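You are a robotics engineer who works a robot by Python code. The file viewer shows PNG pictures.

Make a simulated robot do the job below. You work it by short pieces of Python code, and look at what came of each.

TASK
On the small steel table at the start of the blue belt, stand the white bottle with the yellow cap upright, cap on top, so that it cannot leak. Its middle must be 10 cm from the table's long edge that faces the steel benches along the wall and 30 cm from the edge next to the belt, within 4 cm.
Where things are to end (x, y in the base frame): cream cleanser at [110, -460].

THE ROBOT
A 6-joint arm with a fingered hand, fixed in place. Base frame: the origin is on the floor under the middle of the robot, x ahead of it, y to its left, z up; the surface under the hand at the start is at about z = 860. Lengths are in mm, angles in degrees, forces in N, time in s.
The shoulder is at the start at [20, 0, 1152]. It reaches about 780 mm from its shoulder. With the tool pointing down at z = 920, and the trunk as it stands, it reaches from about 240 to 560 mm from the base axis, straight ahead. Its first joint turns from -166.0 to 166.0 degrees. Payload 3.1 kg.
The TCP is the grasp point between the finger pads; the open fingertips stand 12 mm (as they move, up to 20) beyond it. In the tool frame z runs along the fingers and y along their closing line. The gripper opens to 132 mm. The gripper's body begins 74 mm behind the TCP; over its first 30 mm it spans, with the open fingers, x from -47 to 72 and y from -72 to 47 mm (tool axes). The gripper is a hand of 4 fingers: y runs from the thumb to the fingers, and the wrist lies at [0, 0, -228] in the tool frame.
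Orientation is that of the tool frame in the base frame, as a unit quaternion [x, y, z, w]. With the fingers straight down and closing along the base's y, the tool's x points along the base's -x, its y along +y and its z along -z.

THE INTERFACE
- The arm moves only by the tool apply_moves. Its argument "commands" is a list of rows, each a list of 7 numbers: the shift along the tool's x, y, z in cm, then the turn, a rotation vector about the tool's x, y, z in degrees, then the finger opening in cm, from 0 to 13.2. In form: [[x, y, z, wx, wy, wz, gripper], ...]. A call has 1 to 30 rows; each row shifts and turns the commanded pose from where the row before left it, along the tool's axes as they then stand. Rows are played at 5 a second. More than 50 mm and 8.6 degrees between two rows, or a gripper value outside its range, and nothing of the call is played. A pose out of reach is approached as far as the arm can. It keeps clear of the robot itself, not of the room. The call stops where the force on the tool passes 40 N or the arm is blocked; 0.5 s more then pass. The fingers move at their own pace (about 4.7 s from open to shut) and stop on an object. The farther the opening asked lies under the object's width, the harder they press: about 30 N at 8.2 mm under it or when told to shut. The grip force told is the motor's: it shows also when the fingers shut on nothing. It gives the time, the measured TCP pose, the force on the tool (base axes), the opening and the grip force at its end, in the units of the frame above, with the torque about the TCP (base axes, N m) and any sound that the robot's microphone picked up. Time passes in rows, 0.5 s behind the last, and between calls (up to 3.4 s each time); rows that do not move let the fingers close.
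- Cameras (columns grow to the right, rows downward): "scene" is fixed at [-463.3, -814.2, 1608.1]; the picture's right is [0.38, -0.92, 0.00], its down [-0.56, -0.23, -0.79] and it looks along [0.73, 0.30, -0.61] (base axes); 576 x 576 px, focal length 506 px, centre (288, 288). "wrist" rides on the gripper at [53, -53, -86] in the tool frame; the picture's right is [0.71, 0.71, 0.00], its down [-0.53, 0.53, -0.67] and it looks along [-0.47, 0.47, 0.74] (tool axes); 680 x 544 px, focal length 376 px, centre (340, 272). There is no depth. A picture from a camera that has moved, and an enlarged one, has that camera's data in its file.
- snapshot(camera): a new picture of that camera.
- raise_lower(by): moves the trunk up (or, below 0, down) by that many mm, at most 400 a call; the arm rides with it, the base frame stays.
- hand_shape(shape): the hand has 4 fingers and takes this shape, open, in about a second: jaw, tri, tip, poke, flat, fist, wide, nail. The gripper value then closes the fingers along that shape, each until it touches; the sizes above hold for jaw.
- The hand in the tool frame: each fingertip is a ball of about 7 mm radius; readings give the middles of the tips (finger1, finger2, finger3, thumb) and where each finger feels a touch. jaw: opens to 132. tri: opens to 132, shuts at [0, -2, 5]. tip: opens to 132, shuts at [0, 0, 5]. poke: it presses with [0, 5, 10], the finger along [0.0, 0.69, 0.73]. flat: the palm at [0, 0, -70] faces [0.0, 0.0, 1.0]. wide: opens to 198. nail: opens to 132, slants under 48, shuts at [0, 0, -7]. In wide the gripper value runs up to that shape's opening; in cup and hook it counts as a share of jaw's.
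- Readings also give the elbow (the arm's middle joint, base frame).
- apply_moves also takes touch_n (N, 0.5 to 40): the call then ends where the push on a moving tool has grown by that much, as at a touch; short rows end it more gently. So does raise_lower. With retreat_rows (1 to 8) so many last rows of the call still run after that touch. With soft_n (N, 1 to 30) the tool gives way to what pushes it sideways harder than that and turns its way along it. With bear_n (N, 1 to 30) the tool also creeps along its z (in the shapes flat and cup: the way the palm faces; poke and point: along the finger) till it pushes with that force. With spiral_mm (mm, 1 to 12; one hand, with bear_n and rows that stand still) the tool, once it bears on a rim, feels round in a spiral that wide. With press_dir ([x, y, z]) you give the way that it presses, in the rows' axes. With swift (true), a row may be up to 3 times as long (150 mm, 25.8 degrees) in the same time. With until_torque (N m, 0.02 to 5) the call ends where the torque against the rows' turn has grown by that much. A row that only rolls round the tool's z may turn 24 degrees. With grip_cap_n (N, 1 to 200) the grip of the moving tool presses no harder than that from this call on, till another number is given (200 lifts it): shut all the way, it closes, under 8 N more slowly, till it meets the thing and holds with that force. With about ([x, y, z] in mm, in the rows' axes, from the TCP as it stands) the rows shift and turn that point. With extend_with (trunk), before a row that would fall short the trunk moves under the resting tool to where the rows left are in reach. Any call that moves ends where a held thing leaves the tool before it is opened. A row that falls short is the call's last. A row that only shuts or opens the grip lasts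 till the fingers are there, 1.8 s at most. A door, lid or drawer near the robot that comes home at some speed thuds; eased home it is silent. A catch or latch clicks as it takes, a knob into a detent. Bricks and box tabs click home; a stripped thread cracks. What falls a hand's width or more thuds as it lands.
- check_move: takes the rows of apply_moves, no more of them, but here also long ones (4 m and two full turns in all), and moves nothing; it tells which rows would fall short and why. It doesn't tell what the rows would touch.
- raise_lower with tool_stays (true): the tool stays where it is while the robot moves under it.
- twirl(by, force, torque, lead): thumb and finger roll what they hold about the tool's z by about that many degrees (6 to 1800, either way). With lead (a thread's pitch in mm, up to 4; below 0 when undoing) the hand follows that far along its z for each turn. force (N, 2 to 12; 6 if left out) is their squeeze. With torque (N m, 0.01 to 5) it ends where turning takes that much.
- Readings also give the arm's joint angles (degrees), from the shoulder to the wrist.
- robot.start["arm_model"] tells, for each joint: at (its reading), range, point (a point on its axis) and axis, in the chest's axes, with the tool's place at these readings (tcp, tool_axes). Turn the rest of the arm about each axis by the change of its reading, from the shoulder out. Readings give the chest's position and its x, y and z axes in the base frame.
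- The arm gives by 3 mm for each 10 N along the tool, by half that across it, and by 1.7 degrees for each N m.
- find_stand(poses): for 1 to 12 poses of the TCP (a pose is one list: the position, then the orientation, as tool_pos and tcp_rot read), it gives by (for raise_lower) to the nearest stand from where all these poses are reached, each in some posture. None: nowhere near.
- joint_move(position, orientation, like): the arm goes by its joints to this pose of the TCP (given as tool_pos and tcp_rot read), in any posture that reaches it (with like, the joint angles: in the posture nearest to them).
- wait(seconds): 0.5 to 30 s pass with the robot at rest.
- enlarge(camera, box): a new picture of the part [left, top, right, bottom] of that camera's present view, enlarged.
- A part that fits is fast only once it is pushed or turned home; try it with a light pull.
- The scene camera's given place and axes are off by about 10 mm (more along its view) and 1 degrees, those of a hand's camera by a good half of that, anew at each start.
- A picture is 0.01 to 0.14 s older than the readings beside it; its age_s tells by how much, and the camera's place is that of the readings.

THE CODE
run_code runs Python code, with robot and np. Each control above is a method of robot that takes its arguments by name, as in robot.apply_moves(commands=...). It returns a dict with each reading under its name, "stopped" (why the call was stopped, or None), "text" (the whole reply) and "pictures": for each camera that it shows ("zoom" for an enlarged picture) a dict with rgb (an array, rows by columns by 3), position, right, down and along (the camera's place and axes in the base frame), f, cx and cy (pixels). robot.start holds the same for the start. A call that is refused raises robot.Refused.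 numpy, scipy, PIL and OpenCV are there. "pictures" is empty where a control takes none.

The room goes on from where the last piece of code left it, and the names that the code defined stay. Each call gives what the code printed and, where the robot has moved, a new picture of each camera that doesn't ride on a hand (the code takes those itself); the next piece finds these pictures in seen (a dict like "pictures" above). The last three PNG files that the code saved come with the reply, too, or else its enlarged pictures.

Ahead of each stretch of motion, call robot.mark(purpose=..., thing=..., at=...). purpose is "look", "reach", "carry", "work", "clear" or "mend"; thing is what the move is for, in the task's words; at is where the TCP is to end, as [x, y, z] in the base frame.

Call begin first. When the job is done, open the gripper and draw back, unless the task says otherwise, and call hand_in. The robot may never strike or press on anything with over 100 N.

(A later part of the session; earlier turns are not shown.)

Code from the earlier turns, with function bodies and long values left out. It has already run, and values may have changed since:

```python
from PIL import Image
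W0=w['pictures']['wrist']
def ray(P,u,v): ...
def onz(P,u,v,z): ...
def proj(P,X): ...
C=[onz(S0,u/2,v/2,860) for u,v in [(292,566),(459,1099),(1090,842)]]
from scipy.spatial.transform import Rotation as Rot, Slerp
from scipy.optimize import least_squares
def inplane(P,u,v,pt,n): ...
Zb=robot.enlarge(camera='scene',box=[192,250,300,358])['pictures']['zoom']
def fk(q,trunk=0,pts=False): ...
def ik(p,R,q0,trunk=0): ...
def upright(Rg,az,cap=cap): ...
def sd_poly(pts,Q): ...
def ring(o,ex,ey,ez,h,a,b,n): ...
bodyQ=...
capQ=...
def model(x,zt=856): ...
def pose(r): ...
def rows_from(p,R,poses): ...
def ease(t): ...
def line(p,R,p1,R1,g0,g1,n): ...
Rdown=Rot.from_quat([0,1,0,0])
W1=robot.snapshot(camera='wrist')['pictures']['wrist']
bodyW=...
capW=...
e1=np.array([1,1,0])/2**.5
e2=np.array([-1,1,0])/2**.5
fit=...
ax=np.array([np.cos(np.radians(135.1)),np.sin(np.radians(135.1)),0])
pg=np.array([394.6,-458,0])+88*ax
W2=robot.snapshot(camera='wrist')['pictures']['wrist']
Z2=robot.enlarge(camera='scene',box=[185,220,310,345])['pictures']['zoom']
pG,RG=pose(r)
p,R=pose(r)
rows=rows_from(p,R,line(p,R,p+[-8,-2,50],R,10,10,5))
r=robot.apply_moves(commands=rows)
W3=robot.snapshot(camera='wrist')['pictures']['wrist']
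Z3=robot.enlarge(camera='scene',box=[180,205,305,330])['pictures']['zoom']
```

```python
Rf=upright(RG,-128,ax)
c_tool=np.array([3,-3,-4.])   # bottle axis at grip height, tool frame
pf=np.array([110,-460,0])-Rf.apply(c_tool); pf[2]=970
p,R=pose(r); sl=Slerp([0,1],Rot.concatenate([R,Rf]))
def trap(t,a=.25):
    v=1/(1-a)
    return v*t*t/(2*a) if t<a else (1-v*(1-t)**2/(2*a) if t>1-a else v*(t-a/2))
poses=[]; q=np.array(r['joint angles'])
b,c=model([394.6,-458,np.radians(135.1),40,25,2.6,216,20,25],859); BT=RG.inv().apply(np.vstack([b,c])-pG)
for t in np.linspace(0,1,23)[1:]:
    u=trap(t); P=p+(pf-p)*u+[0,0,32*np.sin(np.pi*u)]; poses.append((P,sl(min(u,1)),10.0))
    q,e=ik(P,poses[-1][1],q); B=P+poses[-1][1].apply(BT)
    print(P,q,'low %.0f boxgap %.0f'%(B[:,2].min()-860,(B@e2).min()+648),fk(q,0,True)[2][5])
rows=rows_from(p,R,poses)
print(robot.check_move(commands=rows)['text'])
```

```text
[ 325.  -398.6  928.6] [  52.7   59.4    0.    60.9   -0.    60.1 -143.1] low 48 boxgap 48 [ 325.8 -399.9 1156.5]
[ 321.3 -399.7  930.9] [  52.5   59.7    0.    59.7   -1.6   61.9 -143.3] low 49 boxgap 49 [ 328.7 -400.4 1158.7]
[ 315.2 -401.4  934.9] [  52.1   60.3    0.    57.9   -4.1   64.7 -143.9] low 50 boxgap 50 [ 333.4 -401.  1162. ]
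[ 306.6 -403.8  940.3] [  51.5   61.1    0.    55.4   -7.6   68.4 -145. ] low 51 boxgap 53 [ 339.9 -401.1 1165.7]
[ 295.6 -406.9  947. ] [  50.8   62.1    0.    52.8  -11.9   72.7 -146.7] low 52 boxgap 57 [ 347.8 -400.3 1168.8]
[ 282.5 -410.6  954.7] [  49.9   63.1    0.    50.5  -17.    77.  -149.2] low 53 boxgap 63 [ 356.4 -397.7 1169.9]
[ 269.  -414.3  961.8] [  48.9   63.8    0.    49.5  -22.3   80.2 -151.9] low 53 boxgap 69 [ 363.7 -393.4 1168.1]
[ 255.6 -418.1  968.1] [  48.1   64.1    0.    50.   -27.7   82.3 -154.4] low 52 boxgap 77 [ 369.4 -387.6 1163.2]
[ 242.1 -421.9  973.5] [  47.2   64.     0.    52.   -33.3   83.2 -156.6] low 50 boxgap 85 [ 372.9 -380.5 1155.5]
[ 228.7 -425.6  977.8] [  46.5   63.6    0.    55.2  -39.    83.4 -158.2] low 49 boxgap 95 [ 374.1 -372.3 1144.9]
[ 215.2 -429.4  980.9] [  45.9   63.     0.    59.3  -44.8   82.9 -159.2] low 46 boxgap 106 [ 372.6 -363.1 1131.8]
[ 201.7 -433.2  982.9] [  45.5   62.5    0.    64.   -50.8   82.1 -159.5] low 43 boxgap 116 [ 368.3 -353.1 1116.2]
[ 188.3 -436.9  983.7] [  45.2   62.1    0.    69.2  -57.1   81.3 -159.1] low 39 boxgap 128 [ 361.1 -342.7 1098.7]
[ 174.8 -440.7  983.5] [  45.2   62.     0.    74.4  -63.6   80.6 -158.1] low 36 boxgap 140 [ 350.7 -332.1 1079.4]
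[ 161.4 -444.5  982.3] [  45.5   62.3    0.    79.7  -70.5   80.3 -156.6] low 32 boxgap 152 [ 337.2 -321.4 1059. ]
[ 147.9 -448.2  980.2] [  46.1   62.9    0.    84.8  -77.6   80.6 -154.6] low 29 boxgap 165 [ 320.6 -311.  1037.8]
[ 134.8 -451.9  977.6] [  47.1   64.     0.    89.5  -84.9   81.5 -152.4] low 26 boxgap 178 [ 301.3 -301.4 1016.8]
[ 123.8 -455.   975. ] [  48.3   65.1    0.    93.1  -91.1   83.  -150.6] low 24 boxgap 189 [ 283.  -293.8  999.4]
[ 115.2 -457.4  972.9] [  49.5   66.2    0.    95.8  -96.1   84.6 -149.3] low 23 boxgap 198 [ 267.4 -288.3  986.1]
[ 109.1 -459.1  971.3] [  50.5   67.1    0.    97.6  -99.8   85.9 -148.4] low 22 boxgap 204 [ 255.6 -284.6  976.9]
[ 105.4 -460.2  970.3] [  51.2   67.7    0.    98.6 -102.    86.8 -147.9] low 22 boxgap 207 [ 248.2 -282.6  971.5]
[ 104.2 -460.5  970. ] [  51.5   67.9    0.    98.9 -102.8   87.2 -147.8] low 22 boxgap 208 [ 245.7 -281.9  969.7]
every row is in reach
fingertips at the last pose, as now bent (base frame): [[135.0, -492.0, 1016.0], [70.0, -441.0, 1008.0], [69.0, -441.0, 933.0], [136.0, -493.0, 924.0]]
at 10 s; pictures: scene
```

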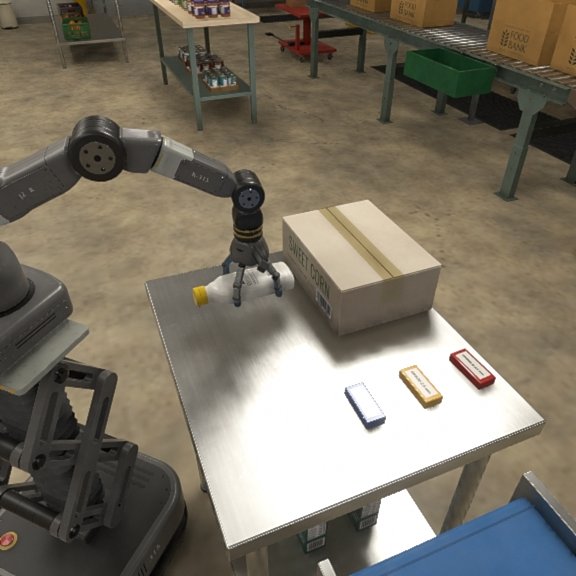

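```python
robot.mark(purpose='carry',thing='white bottle with the yellow cap',at=[104,-460,947])
r=robot.apply_moves(commands=rows); print(r['text'])
W4=robot.snapshot(camera='wrist')['pictures']['wrist']
Image.fromarray(W4['rgb']).save('w4.png')
Z4=robot.enlarge(camera='scene',box=[165,275,295,405])['pictures']['zoom']; Image.fromarray(Z4['rgb']).resize((1152,1152),Image.LANCZOS).save('z4.png')
p,R=pose(r); print('axis',100*R.apply(RG.inv().apply(ax)),'centre',p+R.apply(c_tool))
```

```text
time: 14.5
tool_pos: [103.4, -458.8, 971.7]
tcp_rot: [0.526, -0.469, 0.041, 0.709]
contact_force: [-0.1, 0.3, -7.7]
ft_torque: [-0.03, 0.05, 0.03]
finger_gap: 108.7
grasp_force: 30.2
shape: wide
fingertips: [[63.8, -0.3, 4.9], [0.2, 53.1, 6.5], [-53.8, -0.2, 6.0], [-0.1, -67.6, 5.1]]
touch: [[62.4, 1.9, -0.6], [2.7, 51.6, 3.9], [-51.6, -1.7, 3.4], [-3.2, -63.5, -13.8]]
joint angles: [51.3, 67.3, 0.0, 100.1, -102.8, 87.6, -147.1]
elbow: [185.9, -205.2, 1226.7]
joints allow a turn about the tool's z of: [320.0, -20.0]
trunk travel left (down, up): [-277.0, 108.0]
chest position: [0.9, -1.0, 1151.9]
chest axes: [[1.0, 0.0, -0.001], [0.0, 1.0, 0.001], [0.001, -0.001, 1.0]]
axis [  0.5   0.4 100. ] centre [ 109.2 -458.3  971.7]
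at 14 s; pictures: scene, w4.png, z4.png
```

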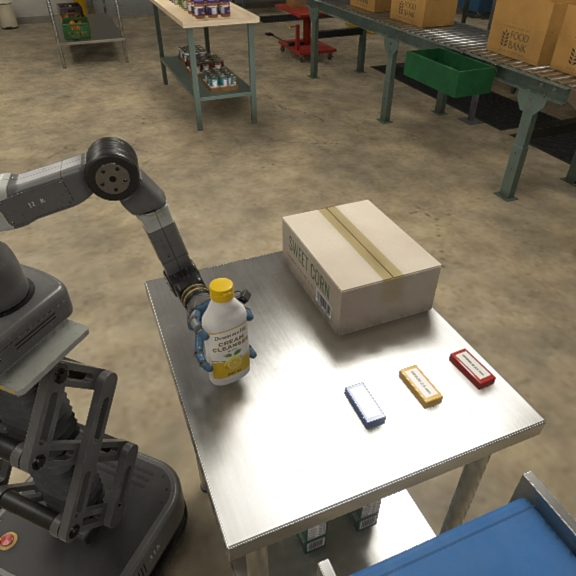

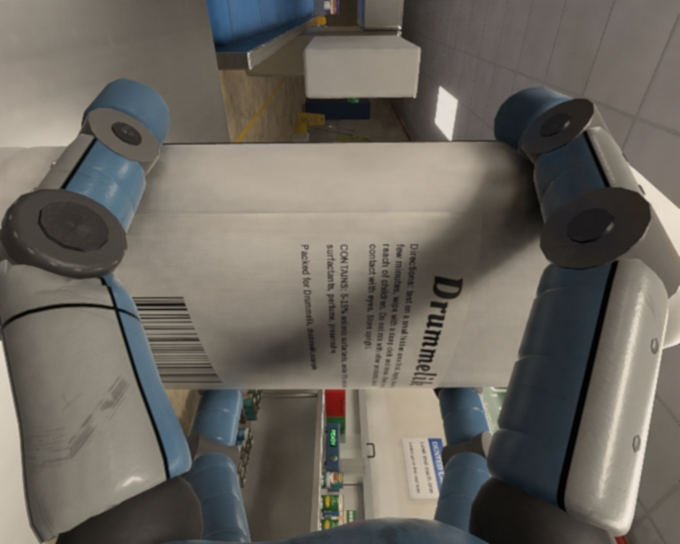

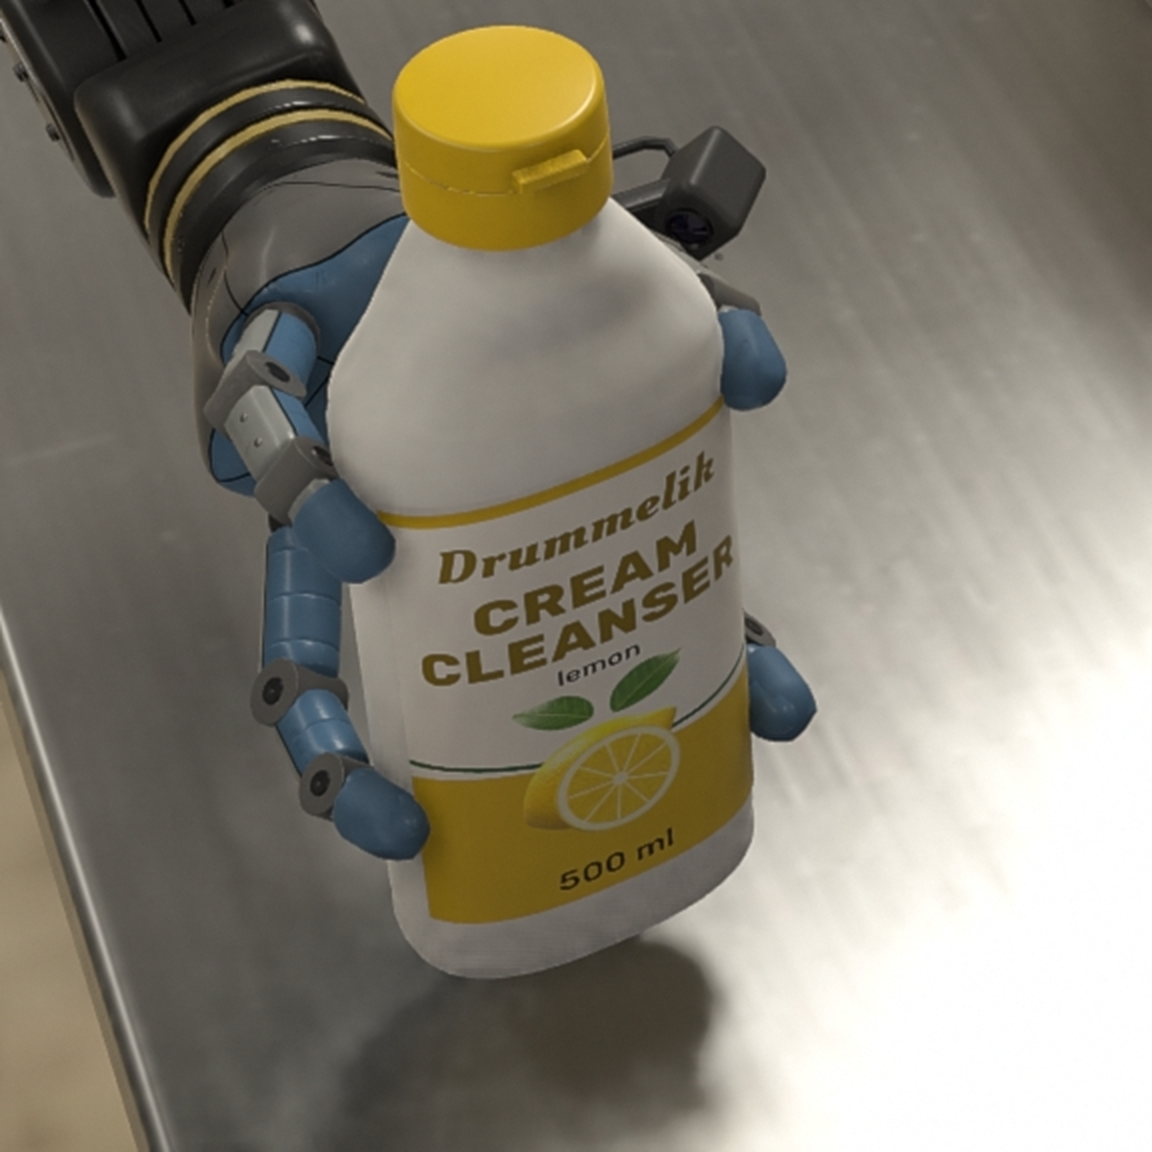

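```python
p,R=pose(r)
zs=[967,962,957,953.5,951,949,947.5,946,944.5,943,941.5,940,938.5]
sl=Slerp([0,1],Rot.concatenate([R,Rf]))
poses=[]
for i,zv in enumerate(zs):
    u=min(1,(i+1)/3); P=p+(pf-p)*u; P[2]=zv; poses.append((P,sl(u),10.0))
r=robot.apply_moves(commands=rows_from(p,R,poses),touch_n=5); print(r['stopped']); print(r['text'])
p,R=pose(r); print('axis',100*R.apply(RG.inv().apply(ax)),'centre',p+R.apply(c_tool))
W5=robot.snapshot(camera='wrist')['pictures']['wrist']
Image.fromarray(W5['rgb']).save('w5.png')
Z5=robot.enlarge(camera='scene',box=[165,275,295,405])['pictures']['zoom']; Image.fromarray(Z5['rgb']).resize((1152,1152),Image.LANCZOS).save('z5.png')
```

```text
stopped in row 9: the force on the tool changed by as much as was asked; the commanded pose now lies on the row's line, as far along as the tool got
time: 16.8
tool_pos: [102.7, -461.8, 947.8]
tcp_rot: [0.527, -0.471, 0.041, 0.706]
contact_force: [0.1, -0.2, -3.8]
ft_torque: [0.02, 0.04, 0.01]
finger_gap: 108.7
grasp_force: 29.9
shape: wide
fingertips: [[63.8, -0.3, 4.9], [0.1, 52.1, 4.8], [-53.8, -0.2, 6.0], [-0.1, -67.6, 5.1]]
touch: [[63.6, 2.0, -1.7], [2.4, 51.5, 2.9], [-52.1, -2.0, 3.5], [-3.2, -62.8, -13.4]]
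joint angles: [51.5, 71.6, 0.0, 96.3, -102.8, 87.3, -146.6]
elbow: [189.5, -213.8, 1209.6]
joints allow a turn about the tool's z of: [320.0, -20.0]
trunk travel left (down, up): [-277.0, 108.0]
chest position: [0.5, -0.6, 1152.2]
chest axes: [[1.0, 0.0, -0.0009], [0.0, 1.0, 0.0006], [0.0009, -0.0006, 1.0]]
stopped in row 9: the force on the tool changed by as much as was asked; the commanded pose now lies on the row's line, as far along as the tool got
axis [ -0.1  -0.1 100. ] centre [ 108.5 -461.3  947.8]
at 17 s; pictures: scene, w5.png, z5.png
```

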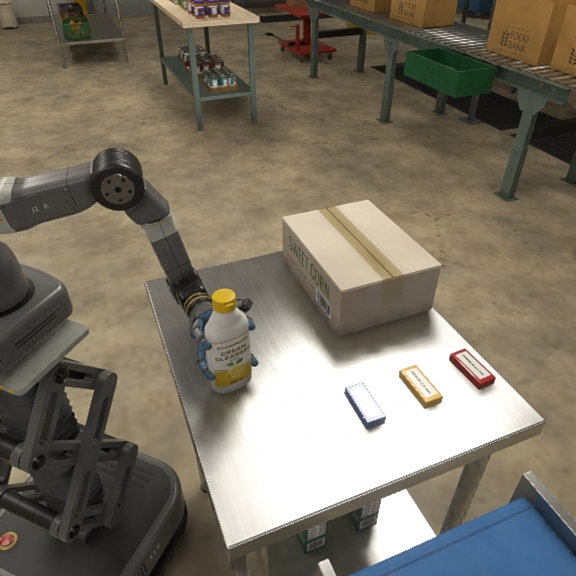

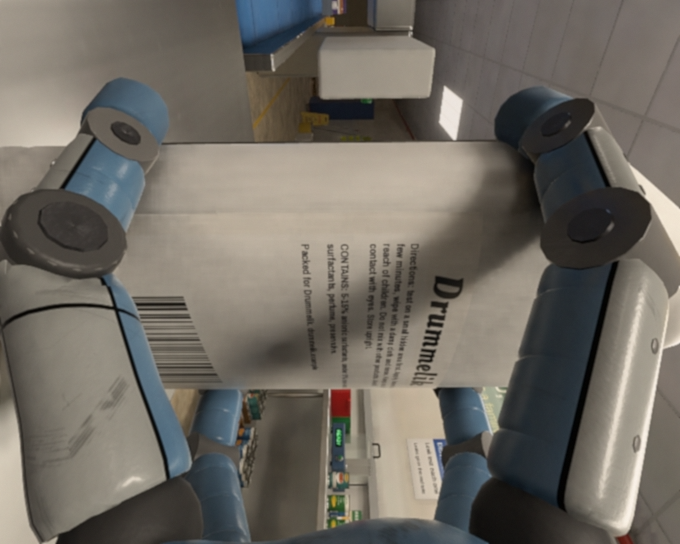

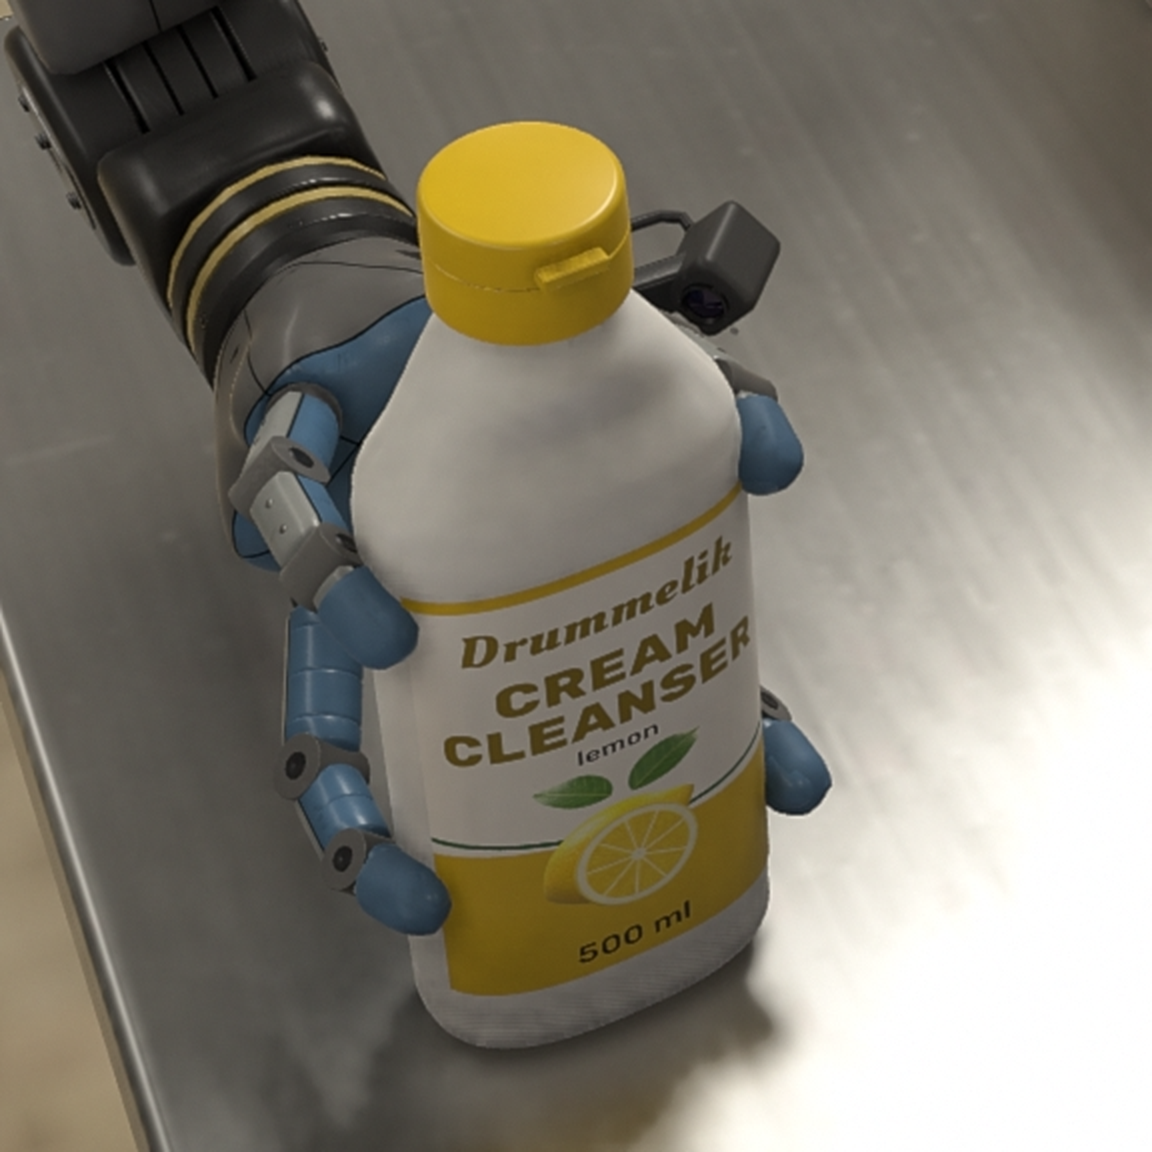

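```python
p,R=pose(r); d=R.apply([0,0,1]); d[2]=0; d/=np.linalg.norm(d)
P1=p-75*d; P2=p-105*d+[0,0,85]
robot.mark(purpose='clear',thing='white bottle with the yellow cap',at=[float(round(v)) for v in P2])
poses=[]
for t in np.linspace(0,1,11)[1:]:
    u=ease(t); poses.append(((1-u)**2*p+2*u*(1-u)*P1+u*u*P2,R,16.0))
back=rows_from(p,R,poses)
ck=robot.check_move(commands=back)['text']; print(ck)
r=robot.apply_moves(commands=[[0,0,0,0,0,0,16.0]]); print(r['text'])
rad=np.linalg.norm(np.array(r['fingertips'])[:,:2],axis=1)
if r['stopped'] is None and rad.min()>80 and not r.get('touch') and 'every row is in reach' in ck:
    r=robot.apply_moves(commands=back); print(r['text'])
W6=robot.snapshot(camera='wrist')['pictures']['wrist']
Image.fromarray(W6['rgb']).save('w6.png')
Z6=robot.enlarge(camera='scene',box=[165,275,295,405])['pictures']['zoom']; Image.fromarray(Z6['rgb']).resize((1152,1152),Image.LANCZOS).save('z6.png')
```

```text
every row is in reach
fingertips at the last pose, as now bent (base frame): [[201.0, -411.0, 1078.0], [136.0, -361.0, 1070.0], [136.0, -361.0, 996.0], [204.0, -413.0, 985.0]]
time: 18.1
tool_pos: [105.5, -461.5, 947.5]
tcp_rot: [0.526, -0.472, 0.043, 0.706]
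contact_force: [0.3, 0.0, 0.7]
mean force: [-0.15, 0.3, -1.05]
ft_torque: [0.06, 0.0, -0.04]
finger_gap: 159.0
grasp_force: 0.0
shape: wide
fingertips: [[87.2, -0.7, -4.2], [0.5, 87.4, -3.4], [-86.7, -0.2, -4.5], [-0.2, -86.9, -4.5]]
joint angles: [51.4, 71.7, 0.0, 96.0, -102.8, 87.2, -146.7]
elbow: [189.5, -213.8, 1209.6]
joints allow a turn about the tool's z of: [320.0, -20.0]
trunk travel left (down, up): [-277.0, 108.0]
chest position: [0.4, -0.4, 1152.2]
chest axes: [[1.0, 0.0, -0.0008], [0.0, 1.0, 0.0003], [0.0008, -0.0003, 1.0]]
time: 20.8
tool_pos: [170.8, -378.2, 1032.8]
tcp_rot: [0.526, -0.472, 0.043, 0.706]
contact_force: [0.1, -0.2, -0.3]
ft_torque: [-0.04, -0.01, 0.01]
finger_gap: 159.1
grasp_force: 0.1
shape: wide
fingertips: [[87.2, -0.7, -4.2], [0.5, 87.3, -3.2], [-86.7, -0.2, -4.5], [-0.3, -88.2, -3.0]]
joint angles: [34.5, 54.6, 0.0, 109.0, -86.3, 91.1, -151.1]
elbow: [218.2, -140.8, 1283.4]
joints allow a turn about the tool's z of: [320.0, -20.0]
trunk travel left (down, up): [-277.0, 108.0]
chest position: [0.6, 0.2, 1152.2]
chest axes: [[1.0, 0.0, -0.001], [0.0, 1.0, 0.0], [0.001, 0.0, 1.0]]
at 21 s; pictures: scene, w6.png, z6.png
```

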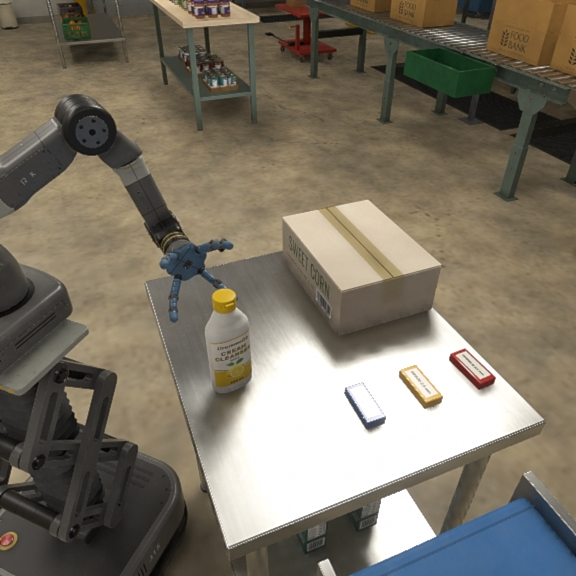

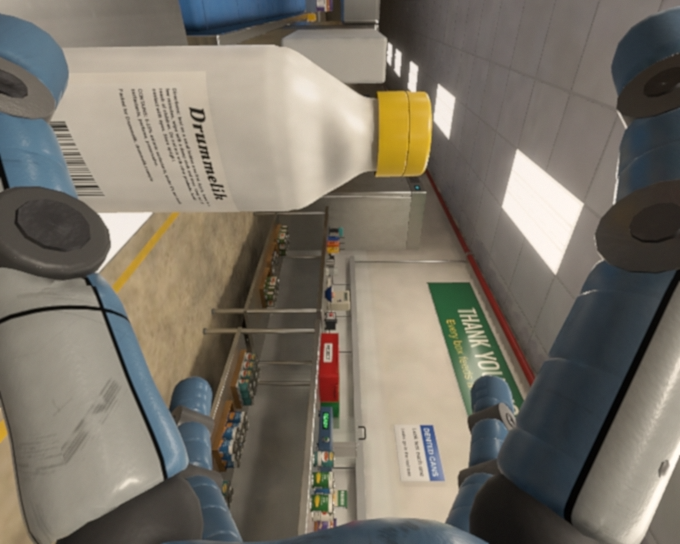

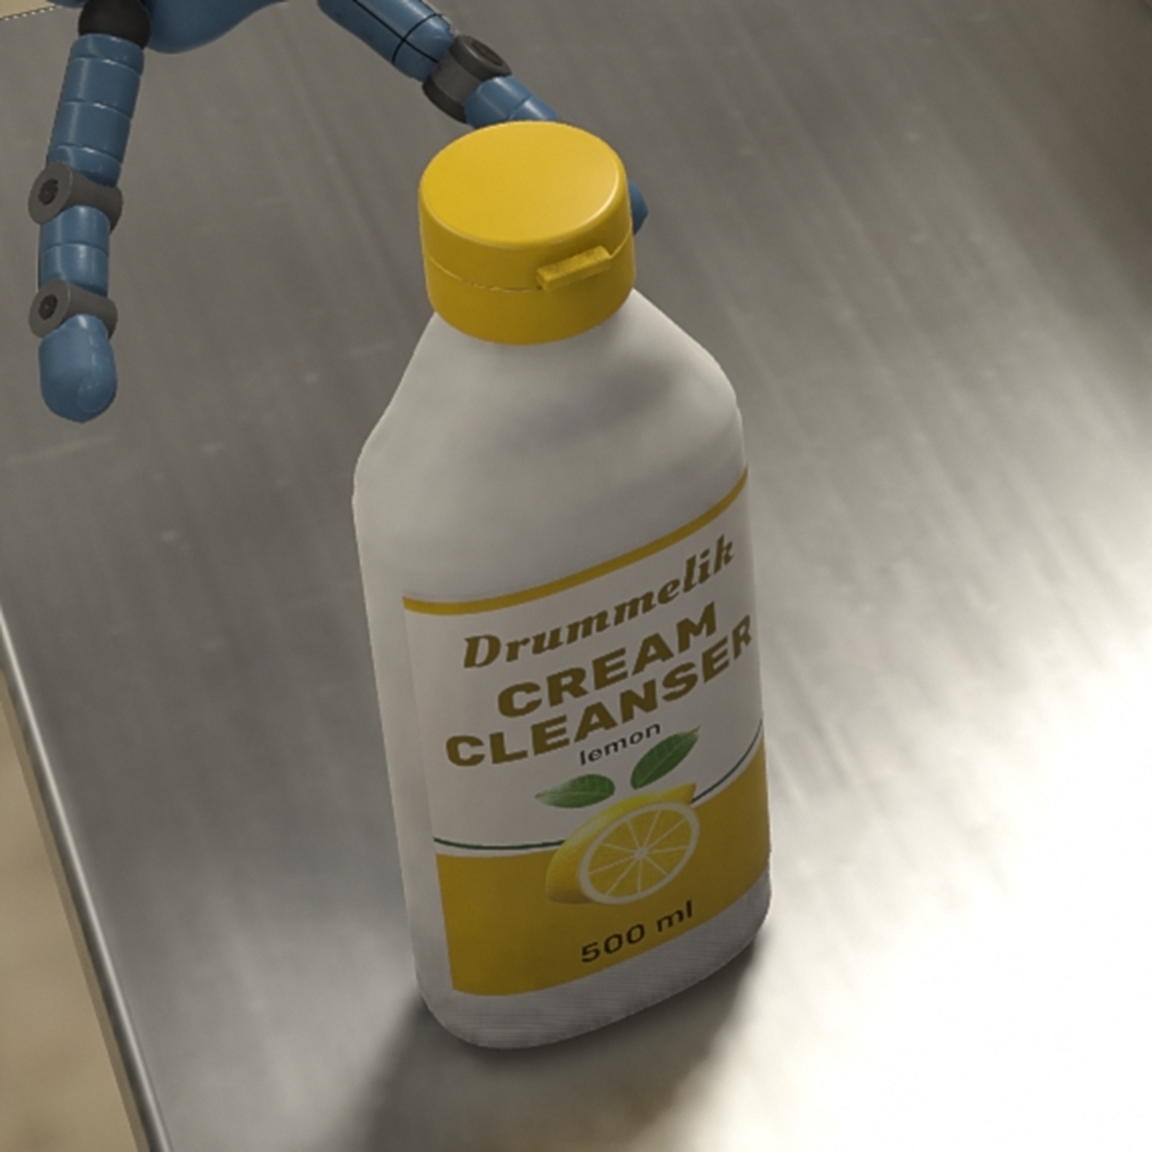

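```python
top=onz(Z6,522/2,184/2,860+216); print('cap top',top)
def dist(P,A,B):
    u=(B-A)[:2]; u/=np.linalg.norm(u); v=(P-A)[:2]; return abs(u[0]*v[1]-u[1]*v[0])
print('from long edge',dist(top,C[0],C[1]),'from belt edge',dist(top,C[1],C[2]))
print('wrist view of expected cap',proj(W6,[110,-460,1064]))
print('bottle moved since last picture (px)',np.abs(robot.enlarge(camera='scene',box=[165,275,295,405])['pictures']['zoom']['rgb'].astype(int)-Z6['rgb']).mean())
```

```text
cap top [ 115.7 -457.1 1076. ]
from long edge 99.78801156953634 from belt edge 304.6780274428594
wrist view of expected cap [400.4 127.5]
bottle moved since last picture (px) 0.7862362959747943
at 21 s; pictures: 037_zoom.png
```

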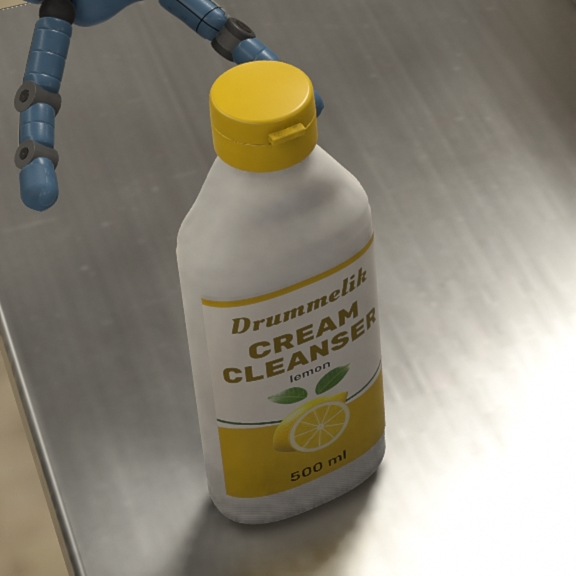

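Request:
hand_in()

```text
Handed in.
```

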